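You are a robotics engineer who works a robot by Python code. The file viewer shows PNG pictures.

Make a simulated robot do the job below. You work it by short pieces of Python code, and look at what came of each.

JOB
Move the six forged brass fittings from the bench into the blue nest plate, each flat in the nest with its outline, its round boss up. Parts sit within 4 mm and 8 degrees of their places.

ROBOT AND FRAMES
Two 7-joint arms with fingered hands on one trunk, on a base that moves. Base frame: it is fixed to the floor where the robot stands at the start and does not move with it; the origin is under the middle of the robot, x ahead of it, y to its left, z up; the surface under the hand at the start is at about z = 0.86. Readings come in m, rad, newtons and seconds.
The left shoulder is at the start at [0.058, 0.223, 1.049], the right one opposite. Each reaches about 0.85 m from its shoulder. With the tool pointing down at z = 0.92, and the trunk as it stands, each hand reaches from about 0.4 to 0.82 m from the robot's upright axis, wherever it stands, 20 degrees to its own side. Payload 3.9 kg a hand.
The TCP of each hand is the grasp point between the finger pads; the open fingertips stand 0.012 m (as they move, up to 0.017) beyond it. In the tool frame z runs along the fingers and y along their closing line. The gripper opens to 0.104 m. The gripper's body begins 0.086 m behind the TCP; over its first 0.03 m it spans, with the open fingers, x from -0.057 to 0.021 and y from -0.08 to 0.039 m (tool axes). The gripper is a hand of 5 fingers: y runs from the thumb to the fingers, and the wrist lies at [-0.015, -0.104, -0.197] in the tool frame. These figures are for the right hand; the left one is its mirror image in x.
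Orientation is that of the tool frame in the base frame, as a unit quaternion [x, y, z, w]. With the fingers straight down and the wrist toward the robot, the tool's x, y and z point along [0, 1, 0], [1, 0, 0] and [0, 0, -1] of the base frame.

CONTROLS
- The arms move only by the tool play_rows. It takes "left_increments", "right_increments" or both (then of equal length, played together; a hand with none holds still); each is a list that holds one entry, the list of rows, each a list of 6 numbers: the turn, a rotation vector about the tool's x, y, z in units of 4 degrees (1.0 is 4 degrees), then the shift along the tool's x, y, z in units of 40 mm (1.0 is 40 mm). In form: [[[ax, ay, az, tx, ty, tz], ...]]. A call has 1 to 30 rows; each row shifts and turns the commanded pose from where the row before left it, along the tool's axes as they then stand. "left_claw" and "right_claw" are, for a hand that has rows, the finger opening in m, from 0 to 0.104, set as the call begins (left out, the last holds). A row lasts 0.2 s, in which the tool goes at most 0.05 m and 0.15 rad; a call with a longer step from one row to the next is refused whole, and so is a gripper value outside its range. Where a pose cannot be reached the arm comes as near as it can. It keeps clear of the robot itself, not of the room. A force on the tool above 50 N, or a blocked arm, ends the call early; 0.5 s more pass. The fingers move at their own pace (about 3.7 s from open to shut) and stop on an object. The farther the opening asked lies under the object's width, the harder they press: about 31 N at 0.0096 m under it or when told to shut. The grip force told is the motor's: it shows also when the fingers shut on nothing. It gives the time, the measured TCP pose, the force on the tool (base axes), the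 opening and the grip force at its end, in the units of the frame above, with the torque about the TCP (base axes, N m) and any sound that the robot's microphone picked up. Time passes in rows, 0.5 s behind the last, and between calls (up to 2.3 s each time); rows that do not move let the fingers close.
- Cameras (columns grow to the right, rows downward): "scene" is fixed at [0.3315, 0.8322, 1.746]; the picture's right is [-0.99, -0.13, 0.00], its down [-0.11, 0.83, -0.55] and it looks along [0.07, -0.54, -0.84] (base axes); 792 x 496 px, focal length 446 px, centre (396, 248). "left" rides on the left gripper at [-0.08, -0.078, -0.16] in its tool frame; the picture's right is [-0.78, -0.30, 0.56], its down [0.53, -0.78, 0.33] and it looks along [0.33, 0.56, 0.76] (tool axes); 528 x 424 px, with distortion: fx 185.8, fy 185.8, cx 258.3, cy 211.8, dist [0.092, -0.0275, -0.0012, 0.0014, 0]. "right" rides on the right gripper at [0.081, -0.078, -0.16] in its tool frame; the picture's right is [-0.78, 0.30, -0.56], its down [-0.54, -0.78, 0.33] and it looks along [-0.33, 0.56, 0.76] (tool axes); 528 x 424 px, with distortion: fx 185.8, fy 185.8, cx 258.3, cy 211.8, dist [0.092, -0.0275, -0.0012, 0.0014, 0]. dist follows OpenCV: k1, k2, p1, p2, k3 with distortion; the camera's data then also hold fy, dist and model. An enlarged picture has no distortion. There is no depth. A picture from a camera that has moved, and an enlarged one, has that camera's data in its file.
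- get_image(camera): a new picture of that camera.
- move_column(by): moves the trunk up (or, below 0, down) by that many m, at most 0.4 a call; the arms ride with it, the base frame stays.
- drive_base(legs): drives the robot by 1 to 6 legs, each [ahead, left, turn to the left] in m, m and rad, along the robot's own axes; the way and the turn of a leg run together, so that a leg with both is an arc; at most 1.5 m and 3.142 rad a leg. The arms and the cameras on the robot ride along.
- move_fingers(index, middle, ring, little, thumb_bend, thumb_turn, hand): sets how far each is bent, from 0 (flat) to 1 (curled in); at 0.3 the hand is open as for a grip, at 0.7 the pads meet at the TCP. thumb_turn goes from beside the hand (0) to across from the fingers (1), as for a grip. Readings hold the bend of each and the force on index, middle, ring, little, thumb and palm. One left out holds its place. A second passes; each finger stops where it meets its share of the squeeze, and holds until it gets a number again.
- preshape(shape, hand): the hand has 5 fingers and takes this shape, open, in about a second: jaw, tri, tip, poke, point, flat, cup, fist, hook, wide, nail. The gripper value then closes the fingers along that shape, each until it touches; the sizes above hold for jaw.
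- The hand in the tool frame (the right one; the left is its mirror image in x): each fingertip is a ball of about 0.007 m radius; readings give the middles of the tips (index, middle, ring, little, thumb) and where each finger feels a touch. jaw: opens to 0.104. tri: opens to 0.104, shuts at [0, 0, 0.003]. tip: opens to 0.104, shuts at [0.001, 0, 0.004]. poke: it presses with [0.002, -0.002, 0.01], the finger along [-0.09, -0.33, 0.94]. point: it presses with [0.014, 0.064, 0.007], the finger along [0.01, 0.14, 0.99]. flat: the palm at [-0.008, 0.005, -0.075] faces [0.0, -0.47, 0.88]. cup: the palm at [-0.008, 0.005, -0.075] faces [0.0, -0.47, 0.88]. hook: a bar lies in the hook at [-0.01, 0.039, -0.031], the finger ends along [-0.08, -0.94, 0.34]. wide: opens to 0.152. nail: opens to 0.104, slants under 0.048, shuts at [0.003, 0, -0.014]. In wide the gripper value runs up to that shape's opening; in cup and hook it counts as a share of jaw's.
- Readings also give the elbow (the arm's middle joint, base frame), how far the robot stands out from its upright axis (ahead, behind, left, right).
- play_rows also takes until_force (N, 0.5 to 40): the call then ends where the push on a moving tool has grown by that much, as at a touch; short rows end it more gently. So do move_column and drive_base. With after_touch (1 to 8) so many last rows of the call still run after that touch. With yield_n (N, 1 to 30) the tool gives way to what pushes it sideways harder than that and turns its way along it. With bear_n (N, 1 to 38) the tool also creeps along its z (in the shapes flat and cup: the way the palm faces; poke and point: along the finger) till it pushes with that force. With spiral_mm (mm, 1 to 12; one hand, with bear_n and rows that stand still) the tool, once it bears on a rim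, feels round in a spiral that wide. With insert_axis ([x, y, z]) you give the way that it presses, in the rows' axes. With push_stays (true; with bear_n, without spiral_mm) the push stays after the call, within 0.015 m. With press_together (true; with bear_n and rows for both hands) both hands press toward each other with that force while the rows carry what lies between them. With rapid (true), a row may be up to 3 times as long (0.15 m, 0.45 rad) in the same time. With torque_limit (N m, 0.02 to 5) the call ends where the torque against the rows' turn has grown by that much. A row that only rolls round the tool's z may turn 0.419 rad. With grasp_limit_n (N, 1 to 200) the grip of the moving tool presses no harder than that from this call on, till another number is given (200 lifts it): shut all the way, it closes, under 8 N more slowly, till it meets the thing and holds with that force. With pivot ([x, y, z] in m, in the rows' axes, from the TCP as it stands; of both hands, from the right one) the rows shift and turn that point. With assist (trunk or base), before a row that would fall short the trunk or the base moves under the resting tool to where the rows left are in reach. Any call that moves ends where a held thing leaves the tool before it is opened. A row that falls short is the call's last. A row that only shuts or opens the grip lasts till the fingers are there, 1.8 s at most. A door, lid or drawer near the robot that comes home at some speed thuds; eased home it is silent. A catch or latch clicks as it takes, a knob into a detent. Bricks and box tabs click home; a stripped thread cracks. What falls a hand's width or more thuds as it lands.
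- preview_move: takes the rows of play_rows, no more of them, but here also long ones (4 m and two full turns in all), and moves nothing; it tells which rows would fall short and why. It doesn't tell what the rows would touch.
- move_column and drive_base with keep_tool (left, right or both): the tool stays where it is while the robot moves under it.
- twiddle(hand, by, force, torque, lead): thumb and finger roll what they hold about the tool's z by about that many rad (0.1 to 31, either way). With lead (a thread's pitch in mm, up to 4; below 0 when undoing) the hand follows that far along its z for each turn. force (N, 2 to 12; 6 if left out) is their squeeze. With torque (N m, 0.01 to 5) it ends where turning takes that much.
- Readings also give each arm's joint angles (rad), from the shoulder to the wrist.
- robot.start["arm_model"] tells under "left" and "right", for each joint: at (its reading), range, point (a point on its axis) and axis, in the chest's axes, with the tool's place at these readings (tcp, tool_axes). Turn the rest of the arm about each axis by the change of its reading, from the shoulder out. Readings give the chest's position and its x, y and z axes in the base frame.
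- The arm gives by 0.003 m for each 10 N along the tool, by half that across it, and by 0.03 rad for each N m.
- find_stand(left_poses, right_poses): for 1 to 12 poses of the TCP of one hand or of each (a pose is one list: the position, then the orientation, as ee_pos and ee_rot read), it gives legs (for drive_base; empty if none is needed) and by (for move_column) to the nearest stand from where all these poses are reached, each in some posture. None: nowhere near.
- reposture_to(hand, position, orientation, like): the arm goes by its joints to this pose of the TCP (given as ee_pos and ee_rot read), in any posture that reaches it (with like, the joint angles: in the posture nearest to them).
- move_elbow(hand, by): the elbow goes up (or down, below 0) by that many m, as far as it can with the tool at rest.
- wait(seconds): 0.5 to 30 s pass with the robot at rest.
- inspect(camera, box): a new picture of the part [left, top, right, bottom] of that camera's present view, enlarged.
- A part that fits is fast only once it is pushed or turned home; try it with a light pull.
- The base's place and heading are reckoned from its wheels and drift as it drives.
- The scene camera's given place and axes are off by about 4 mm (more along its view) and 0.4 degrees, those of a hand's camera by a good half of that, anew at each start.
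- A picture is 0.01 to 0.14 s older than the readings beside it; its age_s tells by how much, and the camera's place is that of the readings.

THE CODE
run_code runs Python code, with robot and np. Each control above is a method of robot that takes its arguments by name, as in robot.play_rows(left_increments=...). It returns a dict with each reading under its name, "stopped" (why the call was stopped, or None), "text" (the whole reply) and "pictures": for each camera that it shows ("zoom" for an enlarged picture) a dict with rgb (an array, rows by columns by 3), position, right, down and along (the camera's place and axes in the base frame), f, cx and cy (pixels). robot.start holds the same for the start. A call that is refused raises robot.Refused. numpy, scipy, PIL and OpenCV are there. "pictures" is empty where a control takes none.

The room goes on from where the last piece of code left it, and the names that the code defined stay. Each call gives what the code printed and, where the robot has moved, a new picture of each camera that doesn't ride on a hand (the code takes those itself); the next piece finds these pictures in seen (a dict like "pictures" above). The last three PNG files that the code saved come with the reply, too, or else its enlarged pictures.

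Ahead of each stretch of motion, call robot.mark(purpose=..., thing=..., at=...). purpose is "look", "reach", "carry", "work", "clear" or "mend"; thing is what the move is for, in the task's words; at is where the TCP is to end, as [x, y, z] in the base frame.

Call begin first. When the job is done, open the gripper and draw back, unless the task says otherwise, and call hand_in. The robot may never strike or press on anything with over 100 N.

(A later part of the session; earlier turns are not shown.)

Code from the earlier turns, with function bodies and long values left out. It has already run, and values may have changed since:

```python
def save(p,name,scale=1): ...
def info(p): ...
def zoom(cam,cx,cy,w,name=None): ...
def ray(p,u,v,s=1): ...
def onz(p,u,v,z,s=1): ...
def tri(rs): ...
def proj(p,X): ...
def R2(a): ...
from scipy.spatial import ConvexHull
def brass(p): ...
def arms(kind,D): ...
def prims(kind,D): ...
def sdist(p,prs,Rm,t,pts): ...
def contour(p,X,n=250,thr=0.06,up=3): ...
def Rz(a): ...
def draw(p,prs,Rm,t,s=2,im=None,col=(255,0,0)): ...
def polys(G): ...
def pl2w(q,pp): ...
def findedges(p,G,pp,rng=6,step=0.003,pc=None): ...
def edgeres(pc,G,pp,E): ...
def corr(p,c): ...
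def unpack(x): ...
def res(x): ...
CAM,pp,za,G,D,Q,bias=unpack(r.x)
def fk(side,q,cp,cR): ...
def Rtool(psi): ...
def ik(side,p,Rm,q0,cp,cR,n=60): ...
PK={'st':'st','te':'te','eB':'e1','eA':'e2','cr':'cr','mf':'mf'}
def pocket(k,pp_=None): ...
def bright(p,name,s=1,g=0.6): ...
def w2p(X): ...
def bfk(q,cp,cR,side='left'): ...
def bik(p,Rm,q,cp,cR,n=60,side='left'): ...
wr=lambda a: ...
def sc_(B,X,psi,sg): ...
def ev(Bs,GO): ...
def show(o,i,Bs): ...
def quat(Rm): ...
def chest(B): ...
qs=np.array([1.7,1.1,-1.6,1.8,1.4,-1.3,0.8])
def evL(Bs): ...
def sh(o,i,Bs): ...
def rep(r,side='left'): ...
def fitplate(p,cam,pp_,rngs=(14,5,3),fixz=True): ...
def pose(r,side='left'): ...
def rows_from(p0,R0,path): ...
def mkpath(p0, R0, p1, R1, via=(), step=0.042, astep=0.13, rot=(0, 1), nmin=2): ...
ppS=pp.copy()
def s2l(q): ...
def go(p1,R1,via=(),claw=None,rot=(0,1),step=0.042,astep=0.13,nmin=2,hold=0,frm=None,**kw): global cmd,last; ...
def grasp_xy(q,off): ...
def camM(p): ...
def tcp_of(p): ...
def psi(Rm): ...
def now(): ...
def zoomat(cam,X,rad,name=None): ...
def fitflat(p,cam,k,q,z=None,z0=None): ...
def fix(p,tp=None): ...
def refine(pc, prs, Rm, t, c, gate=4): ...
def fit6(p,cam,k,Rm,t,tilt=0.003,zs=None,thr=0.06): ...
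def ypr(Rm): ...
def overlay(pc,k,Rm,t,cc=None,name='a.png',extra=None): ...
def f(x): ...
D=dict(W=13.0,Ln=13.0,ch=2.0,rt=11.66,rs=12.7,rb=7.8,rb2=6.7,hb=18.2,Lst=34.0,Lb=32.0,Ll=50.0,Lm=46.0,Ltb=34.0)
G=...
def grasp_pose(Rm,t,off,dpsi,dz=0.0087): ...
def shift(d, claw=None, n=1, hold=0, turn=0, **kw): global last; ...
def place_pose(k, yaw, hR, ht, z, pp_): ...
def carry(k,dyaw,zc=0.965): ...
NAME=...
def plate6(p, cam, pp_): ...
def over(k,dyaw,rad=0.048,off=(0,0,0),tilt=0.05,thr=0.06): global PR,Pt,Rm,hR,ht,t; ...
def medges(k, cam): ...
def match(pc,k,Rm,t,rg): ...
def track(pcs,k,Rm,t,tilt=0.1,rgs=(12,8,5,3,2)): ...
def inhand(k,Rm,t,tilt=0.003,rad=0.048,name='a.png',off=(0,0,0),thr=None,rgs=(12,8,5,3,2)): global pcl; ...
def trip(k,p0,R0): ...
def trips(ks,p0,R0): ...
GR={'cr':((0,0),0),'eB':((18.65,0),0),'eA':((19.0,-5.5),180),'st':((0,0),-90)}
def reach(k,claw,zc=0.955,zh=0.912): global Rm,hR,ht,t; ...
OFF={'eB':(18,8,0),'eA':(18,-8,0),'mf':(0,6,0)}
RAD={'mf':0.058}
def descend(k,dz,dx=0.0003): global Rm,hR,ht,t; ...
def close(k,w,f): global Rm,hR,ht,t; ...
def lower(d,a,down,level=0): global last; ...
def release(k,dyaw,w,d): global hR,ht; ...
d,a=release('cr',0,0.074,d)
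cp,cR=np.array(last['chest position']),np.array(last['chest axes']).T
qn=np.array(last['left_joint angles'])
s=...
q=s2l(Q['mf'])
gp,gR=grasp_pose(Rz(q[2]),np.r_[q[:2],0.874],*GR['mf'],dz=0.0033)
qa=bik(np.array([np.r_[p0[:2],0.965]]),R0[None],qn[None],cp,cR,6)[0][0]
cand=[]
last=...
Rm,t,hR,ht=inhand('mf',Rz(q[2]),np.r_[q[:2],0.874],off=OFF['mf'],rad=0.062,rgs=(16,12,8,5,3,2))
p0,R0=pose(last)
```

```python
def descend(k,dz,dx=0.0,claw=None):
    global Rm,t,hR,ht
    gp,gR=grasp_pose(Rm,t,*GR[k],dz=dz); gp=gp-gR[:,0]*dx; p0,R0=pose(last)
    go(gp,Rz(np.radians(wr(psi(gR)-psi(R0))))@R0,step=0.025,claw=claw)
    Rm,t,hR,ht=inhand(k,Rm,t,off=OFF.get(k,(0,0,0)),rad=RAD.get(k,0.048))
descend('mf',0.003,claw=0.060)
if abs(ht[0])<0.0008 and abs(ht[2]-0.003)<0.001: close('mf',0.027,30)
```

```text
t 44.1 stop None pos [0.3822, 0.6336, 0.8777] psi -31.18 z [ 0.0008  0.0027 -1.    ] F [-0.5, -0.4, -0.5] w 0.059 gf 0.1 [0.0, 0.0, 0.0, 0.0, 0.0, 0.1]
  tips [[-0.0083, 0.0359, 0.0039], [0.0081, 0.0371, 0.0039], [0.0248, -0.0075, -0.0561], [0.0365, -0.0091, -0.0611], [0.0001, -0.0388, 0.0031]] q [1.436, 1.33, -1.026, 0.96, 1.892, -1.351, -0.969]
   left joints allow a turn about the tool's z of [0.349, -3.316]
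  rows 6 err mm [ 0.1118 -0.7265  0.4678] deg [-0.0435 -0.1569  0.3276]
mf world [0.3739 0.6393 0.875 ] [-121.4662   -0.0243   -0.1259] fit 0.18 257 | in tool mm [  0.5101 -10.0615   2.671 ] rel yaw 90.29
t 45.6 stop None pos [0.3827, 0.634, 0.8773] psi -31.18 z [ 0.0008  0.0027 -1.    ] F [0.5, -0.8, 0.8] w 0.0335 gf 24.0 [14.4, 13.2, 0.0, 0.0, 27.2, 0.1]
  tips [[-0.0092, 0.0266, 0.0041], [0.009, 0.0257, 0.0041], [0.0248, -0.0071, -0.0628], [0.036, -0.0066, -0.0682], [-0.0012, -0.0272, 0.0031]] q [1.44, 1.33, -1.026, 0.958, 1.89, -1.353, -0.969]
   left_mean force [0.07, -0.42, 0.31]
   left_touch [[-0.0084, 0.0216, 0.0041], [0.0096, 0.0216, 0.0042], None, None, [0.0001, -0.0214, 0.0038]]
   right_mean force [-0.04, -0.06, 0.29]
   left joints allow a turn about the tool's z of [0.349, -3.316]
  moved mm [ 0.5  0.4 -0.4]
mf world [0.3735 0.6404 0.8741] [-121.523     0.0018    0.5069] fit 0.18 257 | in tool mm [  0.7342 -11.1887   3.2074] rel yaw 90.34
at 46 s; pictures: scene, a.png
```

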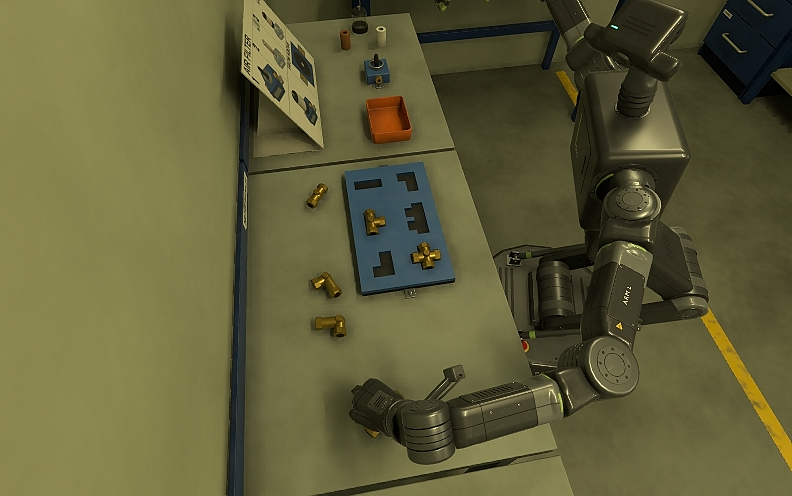

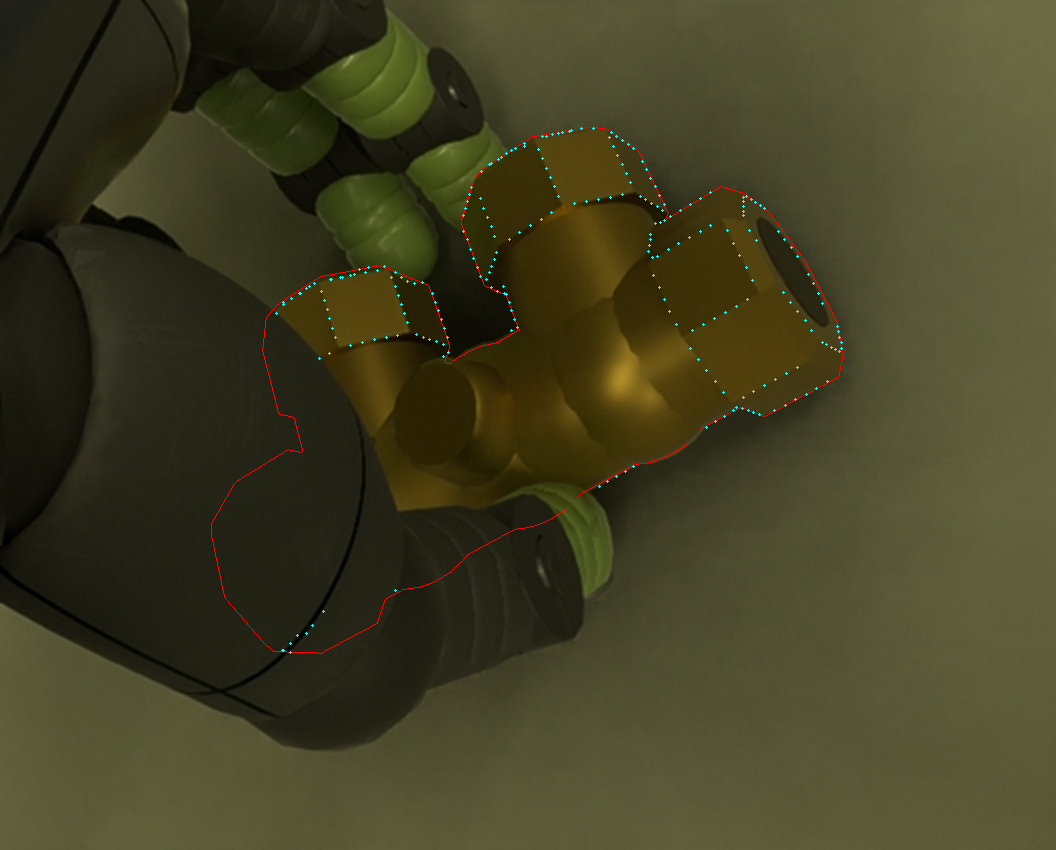

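```python
ppL=np.array([0.4102,0.1922,np.radians(16.85),0.883])
carry('mf',-90,zc=0.955)
d,a=over('mf',-90,off=OFF['mf'],rad=0.058)
```

```text
t 50.3 stop None pos [0.3625, 0.1812, 0.9087] psi 16.93 z [-0.0028 -0.0004 -1.    ] F [0.2, 0.5, -4.7] w 0.0339 gf 22.1 [12.0, 10.3, 0.0, 0.1, 20.1, 0.0]
  tips [[-0.0092, 0.0266, 0.0041], [0.0077, 0.0235, 0.0038], [0.0245, -0.0046, -0.0667], [0.0366, -0.0062, -0.0694], [0.0003, -0.0277, 0.0032]] q [1.773, 0.754, -1.405, 2.162, 1.047, -1.77, 1.599]
   left_touch [[-0.0088, 0.0223, 0.004], [0.0114, 0.0202, 0.0038], None, None, [-0.0003, -0.0235, 0.0034]]
   left joints allow a turn about the tool's z of [4.189, -1.92]
  rows 17 err mm [-0.6019  1.8717  0.9926] deg [-0.0242  0.1603 -0.2694]
mf world [0.3507 0.1786 0.9052] [-72.2376  -1.3894   0.3202] fit 0.25 261 | in tool mm [  0.9621 -12.0519   3.4953] rel yaw 89.16
plate [0.4102 0.192  0.883 ] [16.9744 -0.0209  0.116 ] 219 0.17
part - pocket (plate axes) mm [-0.7862  2.5821 22.2893] ypr [ 0.7885 -1.5051  0.2976]
tip gaps mm [14.6, 14.9, 85.4, 15.6]
at 50 s; pictures: scene, a.png, b.png
```

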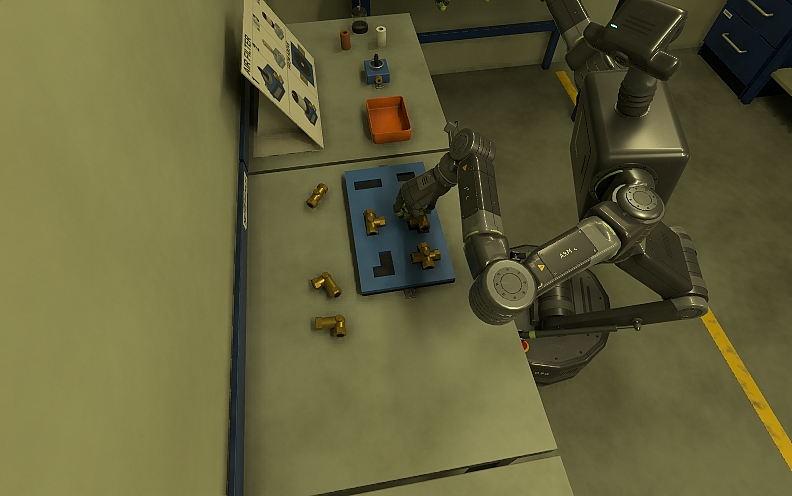

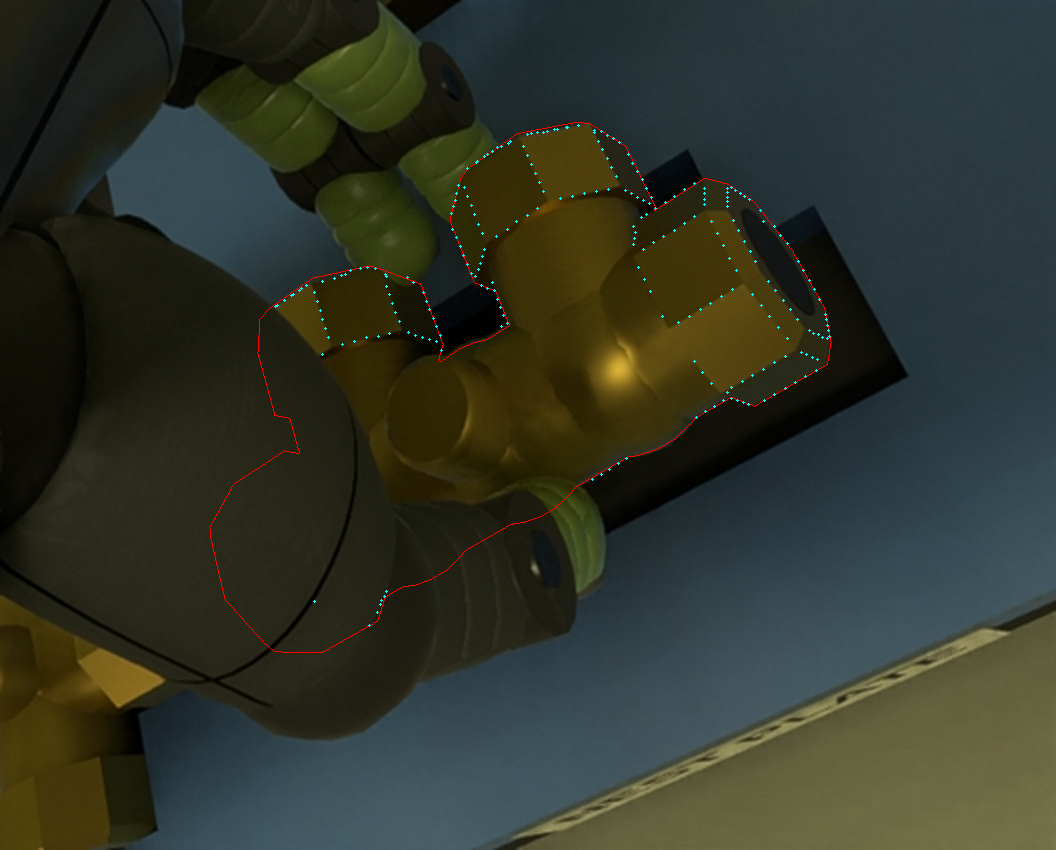

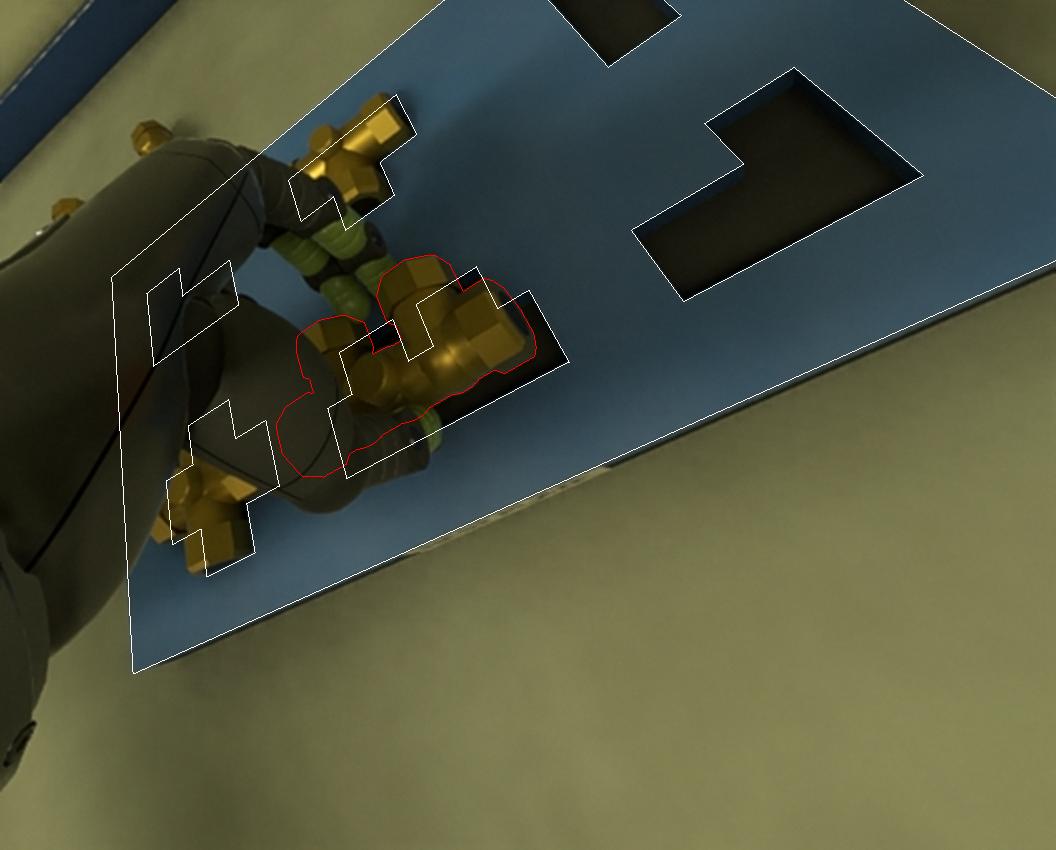

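```python
lower(d,a,0.0153,level=0.7)
d,a=over('mf',-90,off=OFF['mf'],rad=0.058)
```

```text
t 51.6 stop None pos [0.3628, 0.1782, 0.8945] psi 16.42 z [-0.0052  0.0164 -0.9999] F [0.6, 0.4, -3.2] w 0.0338 gf 21.5 [13.4, 9.9, 0.0, 0.0, 19.6, 0.0]
  tips [[-0.0092, 0.0266, 0.0041], [0.0077, 0.0235, 0.0038], [0.0245, -0.0046, -0.0667], [0.0366, -0.0062, -0.0694], [-0.0019, -0.0284, 0.0035]] q [1.747, 0.738, -1.429, 2.161, 1.007, -1.765, 1.604]
   left_touch [[-0.0091, 0.022, 0.0048], [0.0103, 0.0212, 0.0043], None, None, [-0.0011, -0.0226, 0.0039]]
   left joints allow a turn about the tool's z of [4.189, -1.92]
mf world [0.3511 0.175  0.8911] [-71.6204  -0.6158   0.5288] fit 0.22 255 | in tool mm [  0.1951 -12.1472   3.4125] rel yaw 88.04
plate [0.4092 0.1918 0.8835] [16.9771  0.0509  0.0884] 206 0.18
part - pocket (plate axes) mm [-0.5424 -1.1046  7.5721] ypr [ 1.402  -0.7054  0.5776]
tip gaps mm [-0.2, 0.3, 71.1, 0.4]
at 52 s; pictures: scene, a.png, b.png
```

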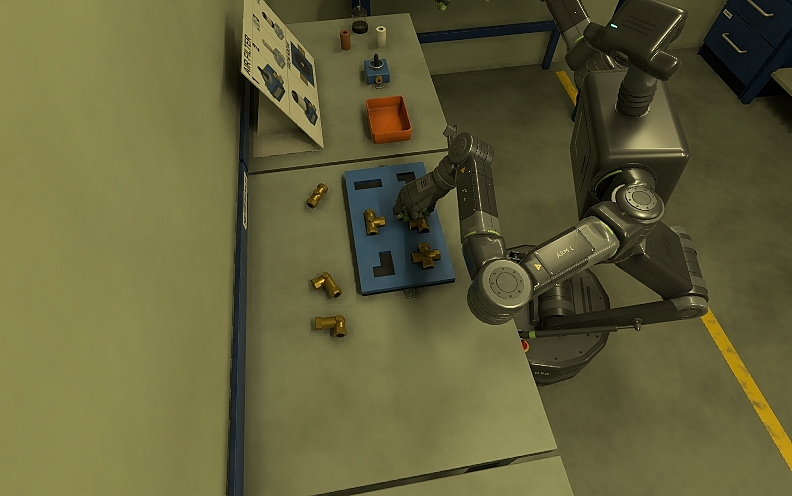

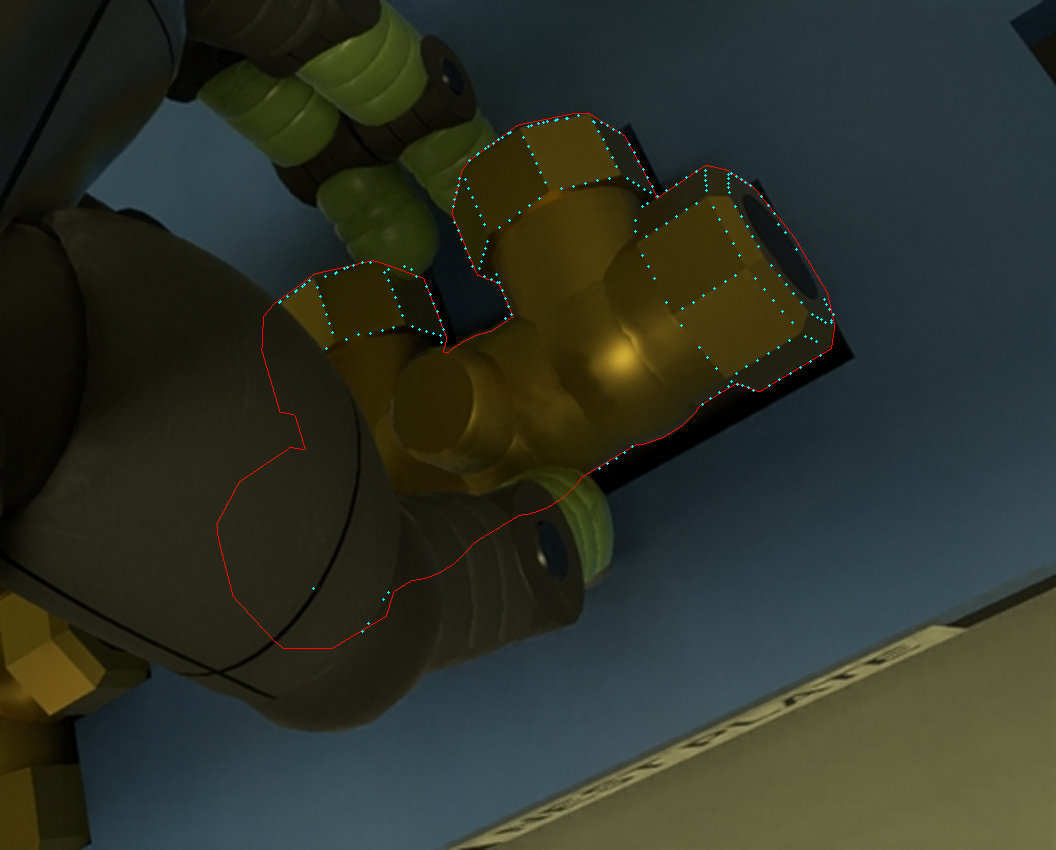

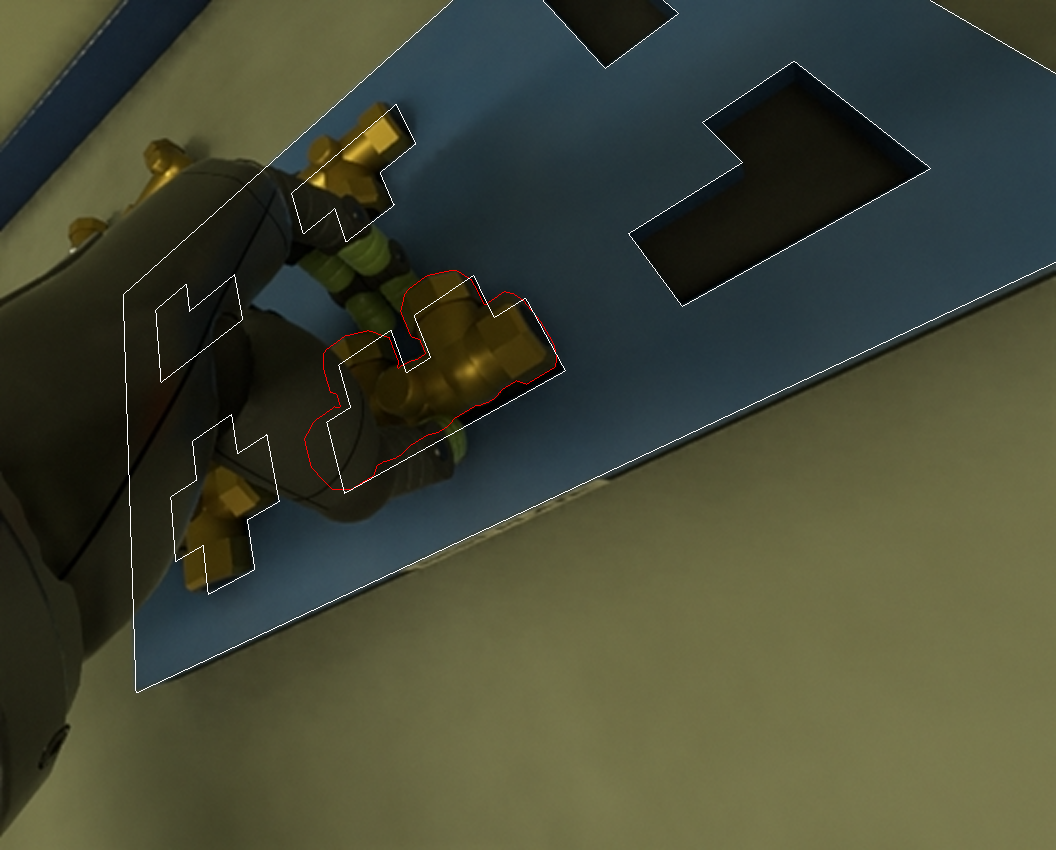

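```python
def release(k,dyaw,w,d,a):
    global hR,ht
    robot.mark(purpose='clear',thing=NAME[k],at=[float(v) for v in pose(last)[0]])
    tp,tR=pose(last); ht=ht+tR.T@PR@[-0.4*d[0],-0.4*d[1],0.003-d[2]]; hR=tR.T@PR@Rz(np.radians(dyaw+0.6*a[0]))
    shift(PR@[-0.6*d[0],-0.6*d[1],0],claw=w,turn=-0.6*a[0],hold=2)
    return over(k,dyaw,off=OFF.get(k,(0,0,0)),rad=RAD.get(k,0.048))
d,a=release('mf',-90,0.056,d,a)
```

```text
t 52.7 stop None pos [0.3628, 0.1785, 0.8935] psi 15.37 z [-0.0063  0.0149 -0.9999] F [0.2, -1.0, 2.6] w 0.0552 gf 0.1 [0.8, 1.0, 0.0, 0.0, 0.1, 0.0]
  tips [[-0.0079, 0.037, 0.0038], [0.0083, 0.0346, 0.0048], [0.0249, -0.0066, -0.0622], [0.0367, -0.007, -0.0677], [-0.0011, -0.0367, 0.0034]] q [1.745, 0.745, -1.428, 2.161, 1.011, -1.751, 1.583]
   left_mean force [-0.63, -0.32, 1.09]
   left_touch [[-0.0136, 0.0389, 0.0117], [0.0106, 0.0334, 0.0123], None, None, None]
   right_mean force [-0.03, -0.29, -0.37]
   left joints allow a turn about the tool's z of [4.189, -1.92]
  moved mm [ 0.   0.3 -1. ]
mf world [0.3506 0.1768 0.8862] [-73.2775  -0.2717  -0.2184] fit 0.21 255 | in tool mm [  1.4467 -12.1987   7.3689] rel yaw 88.64
plate [0.4099 0.192  0.8824] [16.9262 -0.0407  0.0103] 220 0.18
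part - pocket (plate axes) mm [-1.1527  0.7354  3.8146] ypr [-0.2035 -0.2822 -0.2591]
tip gaps mm [0.1, -0.6, 66.7, 0.8]
at 53 s; pictures: scene, a.png, b.png
```

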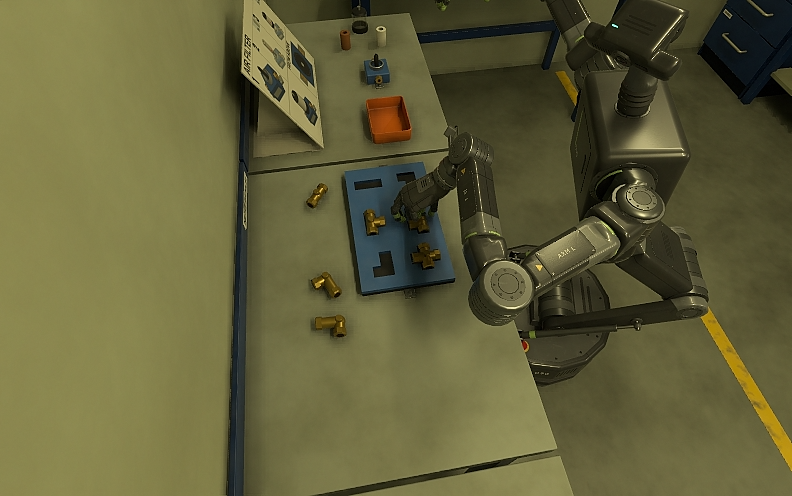

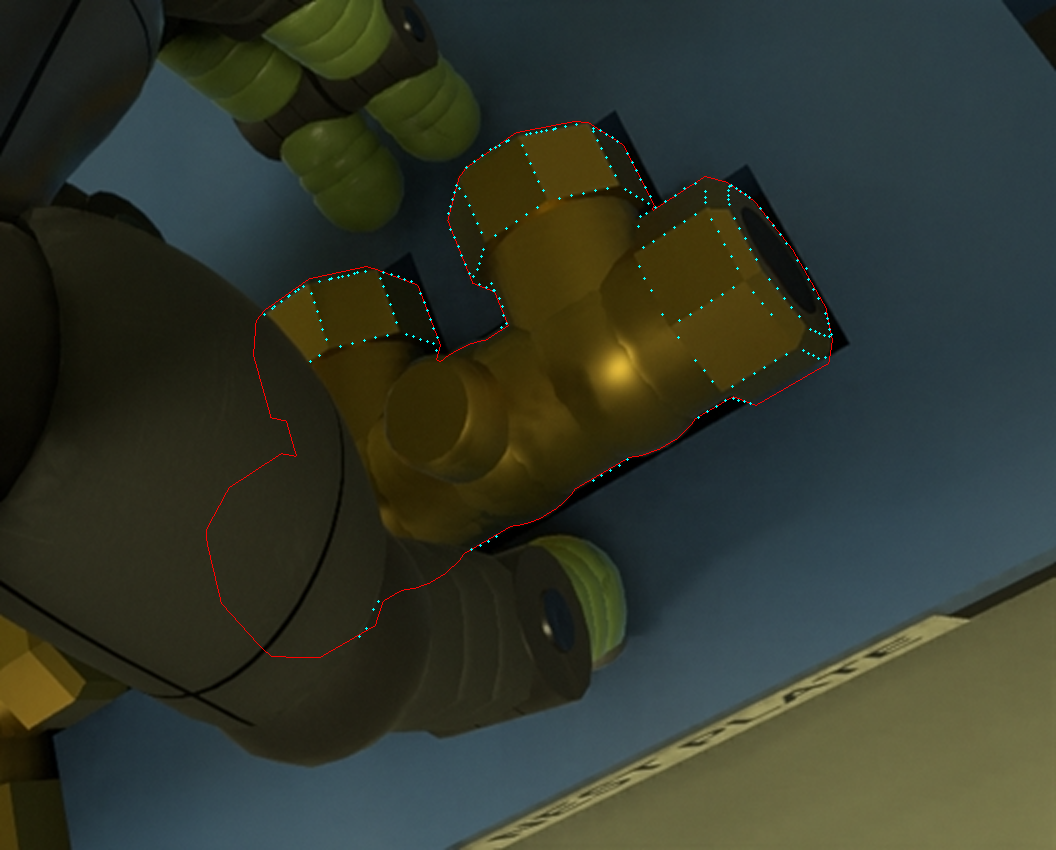

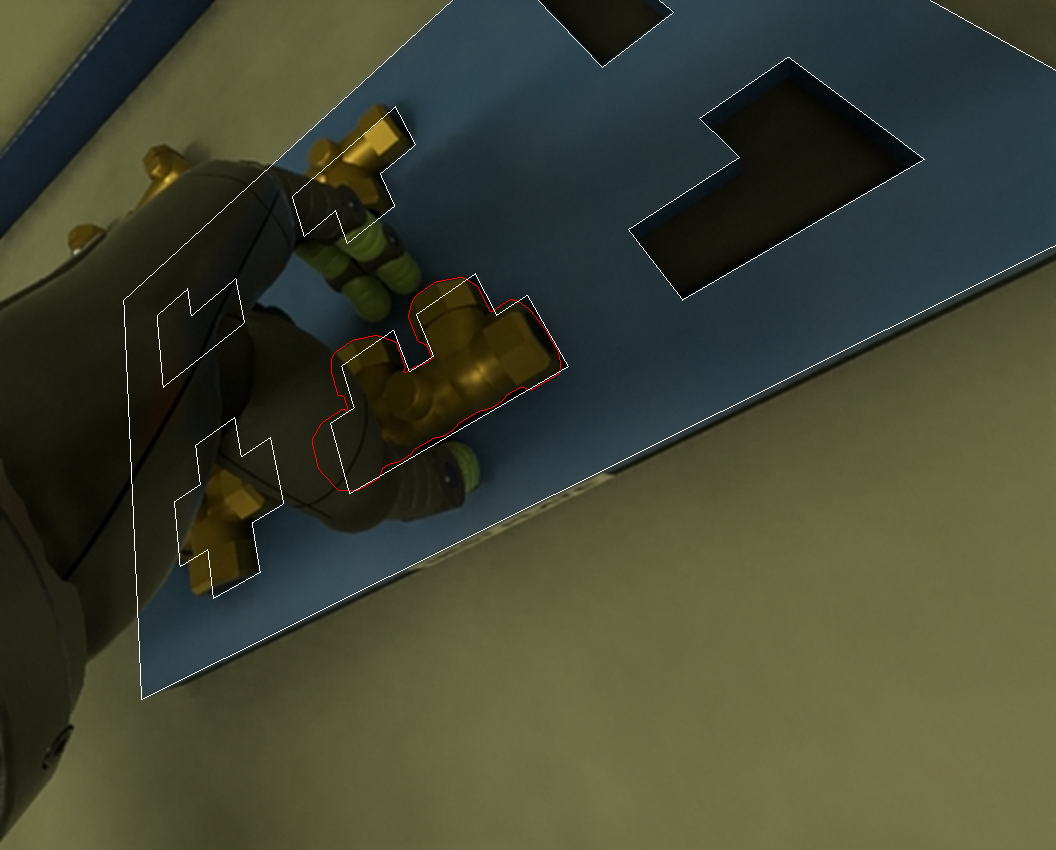

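```python
reach('eB',0.078,zc=0.96)
if np.linalg.norm(ht[:2]-[0,-0.01865])<0.005:
    descend('eB',0.003,dx=-0.0003)
    if abs(ht[0]+0.0003)<0.001 and abs(ht[2]-0.003)<0.0012: close('eB',0.047,27)
```

```text
t 56.4 stop None pos [0.5142, 0.4685, 0.9123] psi 13.81 z [-0.0065 -0.0051 -1.    ] F [-0.1, 0.0, 0.6] w 0.0798 gf 0.1 [0.0, 0.1, 0.0, 0.0, 0.0, 0.0]
  tips [[-0.0075, 0.0456, 0.0033], [0.0089, 0.0463, 0.0043], [0.0242, -0.0075, -0.0561], [0.0367, -0.0098, -0.0622], [0.0, -0.0469, 0.0025]] q [1.71, 1.056, -1.326, 1.351, 1.185, -1.225, 0.55]
   left joints allow a turn about the tool's z of [1.222, -1.745]
  rows 12 err mm [ 1.0503 -1.2718  0.3   ] deg [-0.289   0.3737  0.2971]
eB world [0.4961 0.4638 0.874 ] [13.849  -0.0281  0.1428] fit 0.38 178 | in tool mm [ -0.1644 -18.3765  38.3938] rel yaw -0.04
t 57.6 stop None pos [0.5132, 0.4698, 0.8756] psi 13.65 z [-0.0037 -0.0047 -1.    ] F [-0.6, -0.1, -0.4] w 0.0798 gf 0.0 [0.0, 0.0, 0.0, 0.0, 0.0, 0.0]
  tips [[-0.0075, 0.0456, 0.0033], [0.0089, 0.0463, 0.0043], [0.0242, -0.0075, -0.0561], [0.0367, -0.0098, -0.0622], [0.0, -0.0469, 0.0025]] q [1.639, 1.066, -1.335, 1.367, 1.161, -1.152, 0.576]
   left joints allow a turn about the tool's z of [1.222, -1.745]
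  rows 4 err mm [-0.9804  1.284  -1.4465] deg [ 0.019  -0.1612 -0.2025]
eB world [0.4955 0.4643 0.8729] [14.0438 -0.0535  0.2471] fit 0.45 149 | in tool mm [ -1.2098 -18.4516   2.7976] rel yaw -0.40
t 59.1 stop None pos [0.5133, 0.4698, 0.8761] psi 13.65 z [-0.0049 -0.0063 -1.    ] F [1.1, 0.6, 0.9] w 0.0501 gf 17.3 [12.3, 11.7, 0.0, 0.1, 22.5, 0.0]
  tips [[-0.0092, 0.034, 0.0037], [0.0092, 0.034, 0.0041], [0.0251, -0.0075, -0.0622], [0.0353, -0.008, -0.0679], [0.0006, -0.0377, 0.0034]] q [1.639, 1.066, -1.333, 1.363, 1.162, -1.154, 0.574]
   left_mean force [0.07, -0.11, 0.05]
   left_touch [[-0.0093, 0.0298, 0.0041], [0.009, 0.0299, 0.0044], None, None, [0.0, -0.0332, 0.0048]]
   right_mean force [-0.1, 0.11, -0.01]
   left joints allow a turn about the tool's z of [1.222, -1.745]
  moved mm [0.1 0.  0.5]
eB world [0.4933 0.4639 0.8725] [13.9022 -1.6196  1.5322] fit 0.23 142 | in tool mm [ -1.0187 -20.8316   3.7407] rel yaw -0.26
at 59 s; pictures: scene, a.png
```

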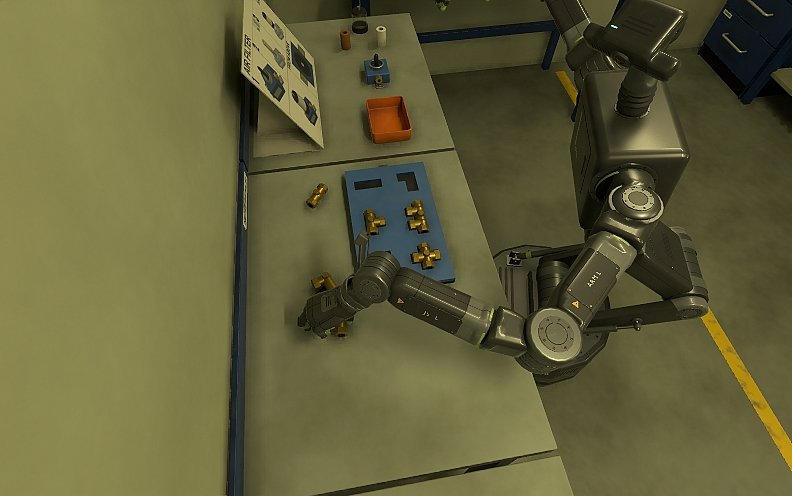

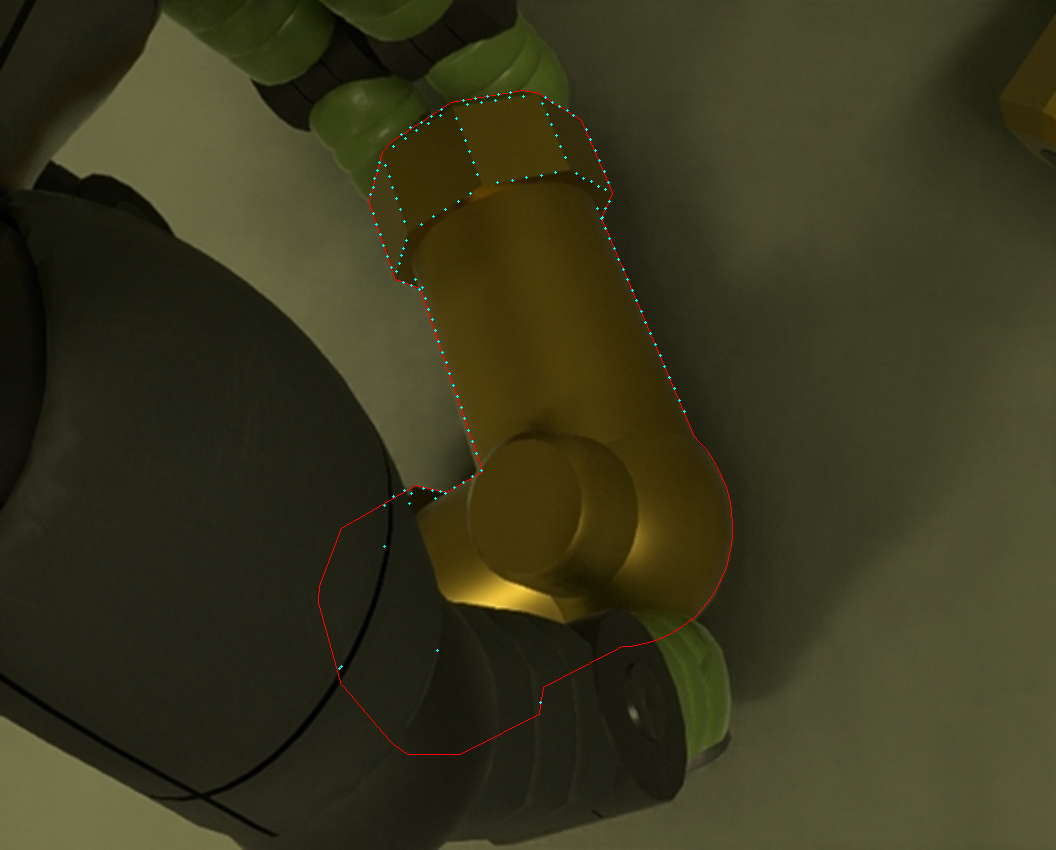

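```python
_medges=medges
def medges(k,cam):
    P_,T_=_medges(k,cam)
    if k in('eA','eB','st'):
        L=np.linalg.norm(cam);e=cam/L;r=D['rs']/1000;u=np.cross(e,[0,0,1.]);u/=np.linalg.norm(u);v=np.cross(e,u);an=np.linspace(0,2*np.pi,60,endpoint=False)
        X=e*r*r/L+r*np.sqrt(1-(r/L)**2)*(np.outer(np.cos(an),u)+np.outer(np.sin(an),v));T=np.outer(-np.sin(an),u)+np.outer(np.cos(an),v);vis=np.ones(60,bool)
        prs=prims(k,D)
        for q in prs[:-2]+prs[-1:]:
            E=ConvexHull(q).equations;num=-(X@E[:,:3].T+E[:,3]-0.0003);den=(cam-X)@E[:,:3].T
            with np.errstate(all='ignore'): s=num/den
            vis&=~(np.where(den<0,s,-9).max(1)<np.where(den>0,s,9).min(1))
        P_=np.vstack([P_,X[vis]]);T_=np.vstack([T_,T[vis]])
    return P_,T_
def other(cam,k):
    # a picture of another camera, placed in the arm's present frame by way of the nest plate
    p=zoomat(cam,np.r_[ppS[:2],ppS[3]],0.19);R2_,t2,n,e,x=plate6(p,cam[0],ppS)
    pc=corr(zoomat(cam,pocket(k,ppS)+[0,0,0.015],0.07),CAM[cam[0]]);M=PR@R2_.T
    pc['position']=M@(pc['position']-t2)+Pt
    for a_ in('right','down','along'): pc[a_]=M@pc[a_]
    print(cam,'plate',t2,ypr(R2_),n,round(e,2));return pc
def both(k,dyaw,cams=('scene',)):
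    global Rm,t,hR,ht
    pcs=[pcl]+[other(c,k) for c in cams];Rm,t,e,Ms=track(pcs,k,Rm,t,rgs=(6,4,3,2));tp,tR=pose(last);hR,ht=tR.T@Rm,tR.T@(t-tp)
    d=PR.T@(t-Pt)-np.array([G[PK[k]+'x'],G[PK[k]+'y'],0])/1000;a=ypr(PR.T@Rm);a[0]=wr(a[0]-dyaw)
    print('both: part - pocket',d*1000,a,round(e,2),[len(m) for m in Ms],'in tool',ht*1000);overlay(pcs[-1],k,Rm,t,Ms[-1][:,3:5],'c.png');return d,a
hR=Rtool(0).T@Rz(np.radians(0.3));ht=np.array([-1.2,-21.0,3.2])/1000
carry('eB',-90,zc=0.945)
d,a=over('eB',-90,off=OFF['eB'])
d,a=both('eB',-90)
```

```text
t 62.7 stop None pos [0.4164, 0.3144, 0.9069] psi -73.56 z [ 0.0031  0.0065 -1.    ] F [-0.3, -0.3, -2.9] w 0.053 gf 18.6 [9.6, 8.8, 0.0, 0.0, 17.9, 0.0]
  tips [[-0.0083, 0.0344, 0.0035], [0.0092, 0.034, 0.0041], [0.0253, -0.0037, -0.0657], [0.0366, -0.005, -0.0703], [0.001, -0.0387, 0.0025]] q [1.59, 1.028, -1.168, 1.487, 1.939, -1.396, -0.836]
   left_touch [[-0.0082, 0.0295, 0.0038], [0.0089, 0.0287, 0.0045], None, None, [0.0, -0.0332, 0.0039]]
   left joints allow a turn about the tool's z of [2.094, -3.84]
  rows 16 err mm [-0.0828  1.1895 -0.8   ] deg [ 0.3731 -0.1773 -0.1116]
eB world [0.4088 0.3352 0.904 ] [-73.2563  -1.4375   1.238 ] fit 0.27 157 | in tool mm [ -1.3931 -22.0972   3.0532] rel yaw -0.30
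plate [0.4103 0.194  0.8837] [16.717   0.0048  0.0666] 263 0.25
part - pocket (plate axes) mm [-0.8457  0.7015 20.1195] ypr [ 0.0265 -1.5041  1.2428]
tip gaps mm [12.4, 11.9, 81.9, 13.8]
scene plate [0.4098 0.1915 0.8828] [16.7009 -0.0811  0.0168] 331 0.11
both: part - pocket [-0.4781  0.4165 19.3531] [-0.288  -2.1349  1.1775] 0.33 [154, 158] in tool [ -1.0278 -21.8107   3.8202]
at 63 s; pictures: scene, a.png, b.png, c.png
```

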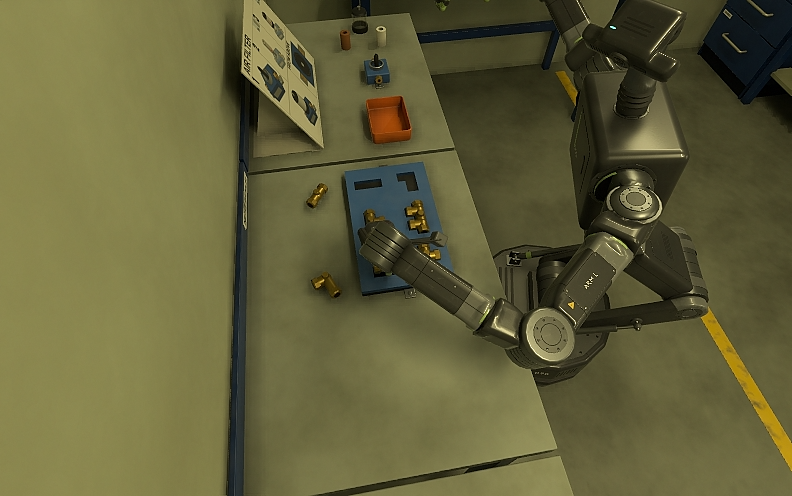

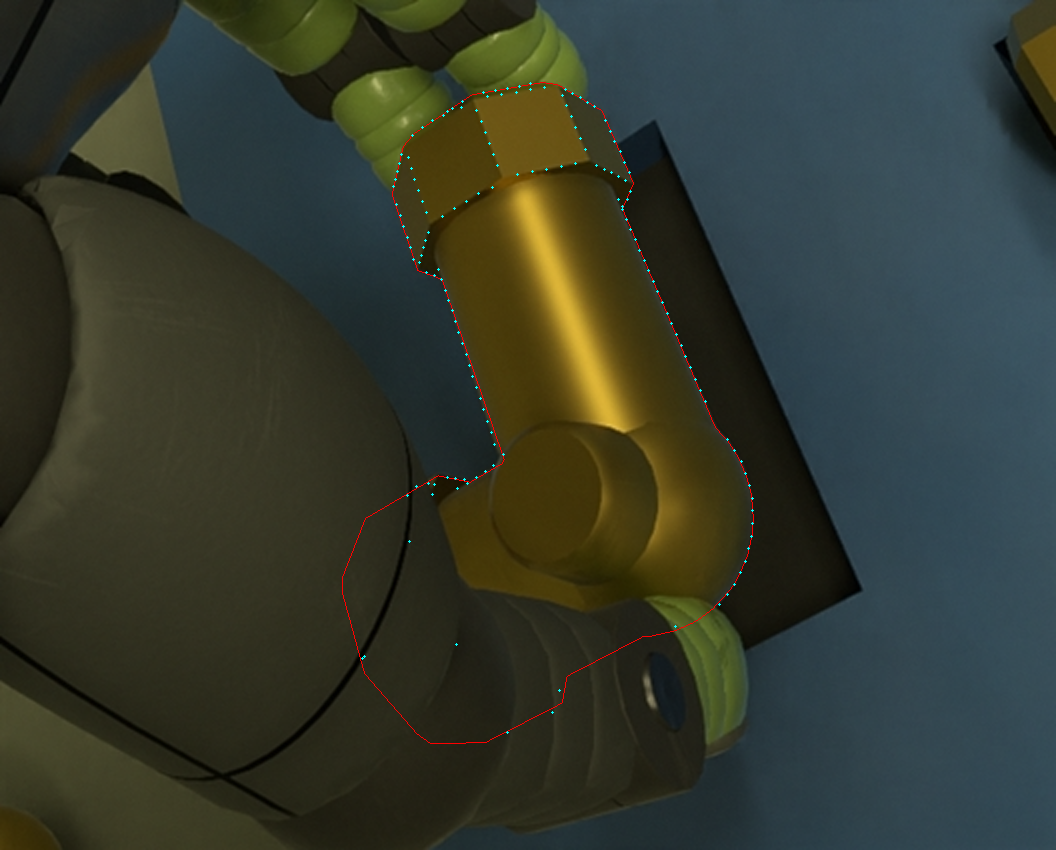

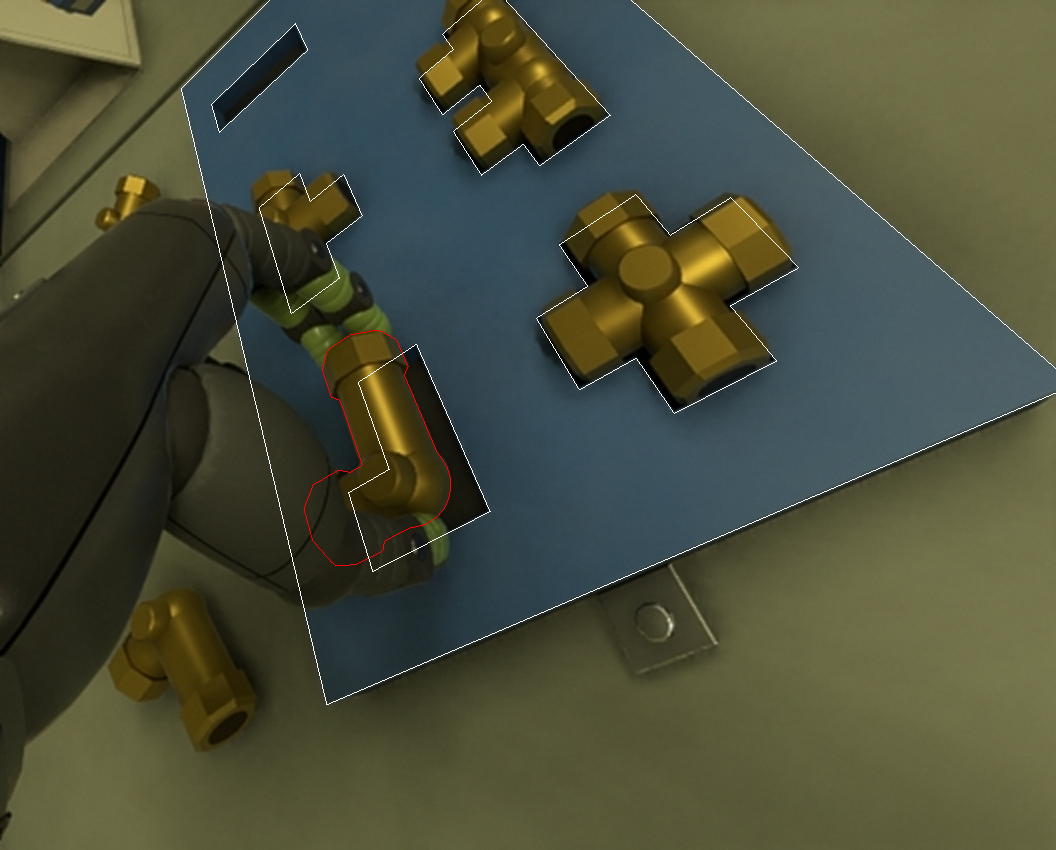

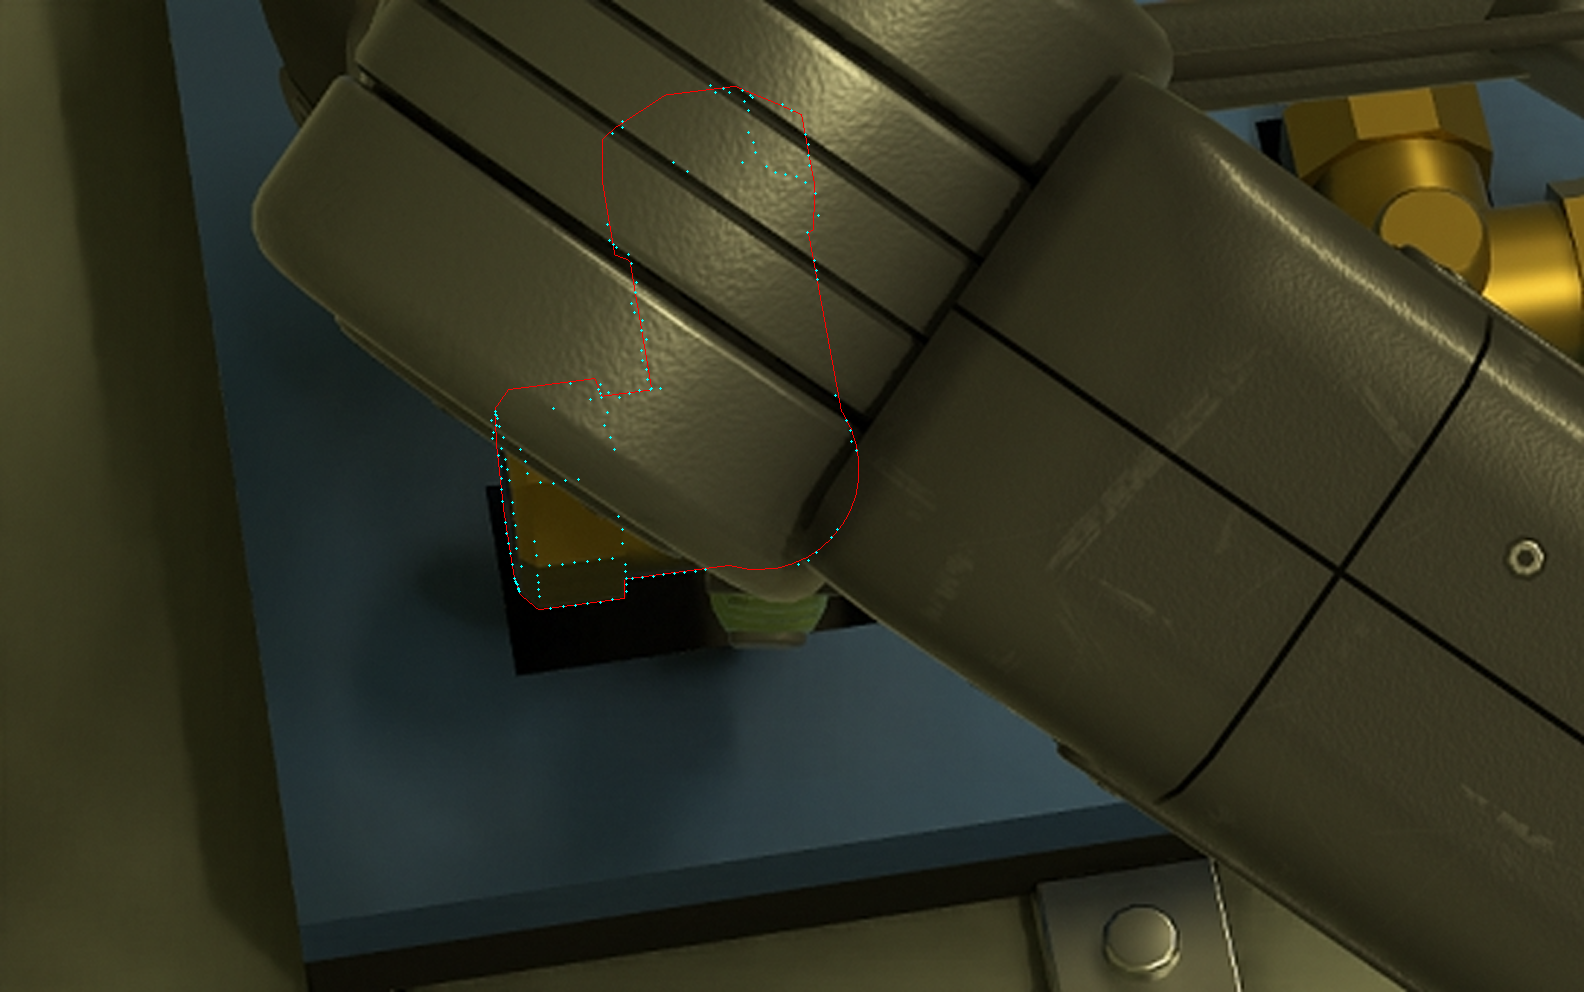

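```python
lower(d,a,0.0125)
d,a=over('eB',-90,off=OFF['eB'])
if d[2]<0.009 and np.abs(d[:2]).max()<0.0019: d,a=release('eB',-90,0.074,d,a)
```

```text
t 64.1 stop None pos [0.4182, 0.3119, 0.8936] psi -73.56 z [ 0.0031  0.0065 -1.    ] F [0.4, 0.4, -2.4] w 0.053 gf 19.5 [9.5, 8.9, 0.0, 0.1, 17.8, 0.0]
  tips [[-0.0083, 0.0344, 0.0035], [0.0092, 0.034, 0.0041], [0.0253, -0.0037, -0.0657], [0.0366, -0.005, -0.0703], [0.001, -0.0387, 0.0025]] q [1.566, 1.03, -1.169, 1.489, 1.93, -1.375, -0.846]
   left_touch [[-0.0076, 0.0288, 0.0044], [0.0088, 0.0289, 0.0038], None, None, [0.0003, -0.0327, 0.0037]]
   left joints allow a turn about the tool's z of [2.094, -3.84]
eB world [0.4107 0.3328 0.8906] [-73.4532  -1.6171   1.0519] fit 0.23 156 | in tool mm [ -1.3347 -22.1131   3.0681] rel yaw -0.11
plate [0.411  0.1921 0.8822] [16.6683  0.0458  0.0584] 262 0.24
part - pocket (plate axes) mm [ 0.0321 -0.1402  8.3761] ypr [-0.1229 -1.6755  1.0978]
tip gaps mm [0.7, 0.2, 70.2, 2.0]
t 65.2 stop None pos [0.4182, 0.3118, 0.8937] psi -72.86 z [ 0.0047  0.0088 -1.    ] F [0.5, -0.4, 1.6] w 0.076 gf 0.0 [0.0, 0.4, 0.0, 0.0, 0.1, 0.1]
  tips [[-0.0076, 0.0426, 0.0036], [0.0092, 0.0432, 0.0048], [0.0249, -0.0058, -0.0634], [0.0371, -0.0065, -0.0689], [0.001, -0.0456, 0.003]] q [1.566, 1.031, -1.169, 1.492, 1.929, -1.37, -0.838]
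   left_mean force [-0.05, 0.22, 0.05]
   left_touch [None, [0.0121, 0.0443, 0.0123], None, None, None]
   right_mean force [-0.05, -0.02, -0.11]
   left joints allow a turn about the tool's z of [2.094, -3.84]
  moved mm [ 0.  -0.1  0.1]
eB world [0.4098 0.3334 0.8855] [-72.4182  -0.5913   1.2572] fit 0.35 169 | in tool mm [ -1.7365 -23.0303   8.369 ] rel yaw -0.45
plate [0.4112 0.1921 0.8818] [16.8262 -0.2484  0.2034] 272 0.26
part - pocket (plate axes) mm [-0.4435  0.6936  3.0091] ypr [ 0.7582 -0.7914  1.0061]
tip gaps mm [0.5, -0.6, 67.8, 1.5]
at 65 s; pictures: scene, a.png, b.png
```

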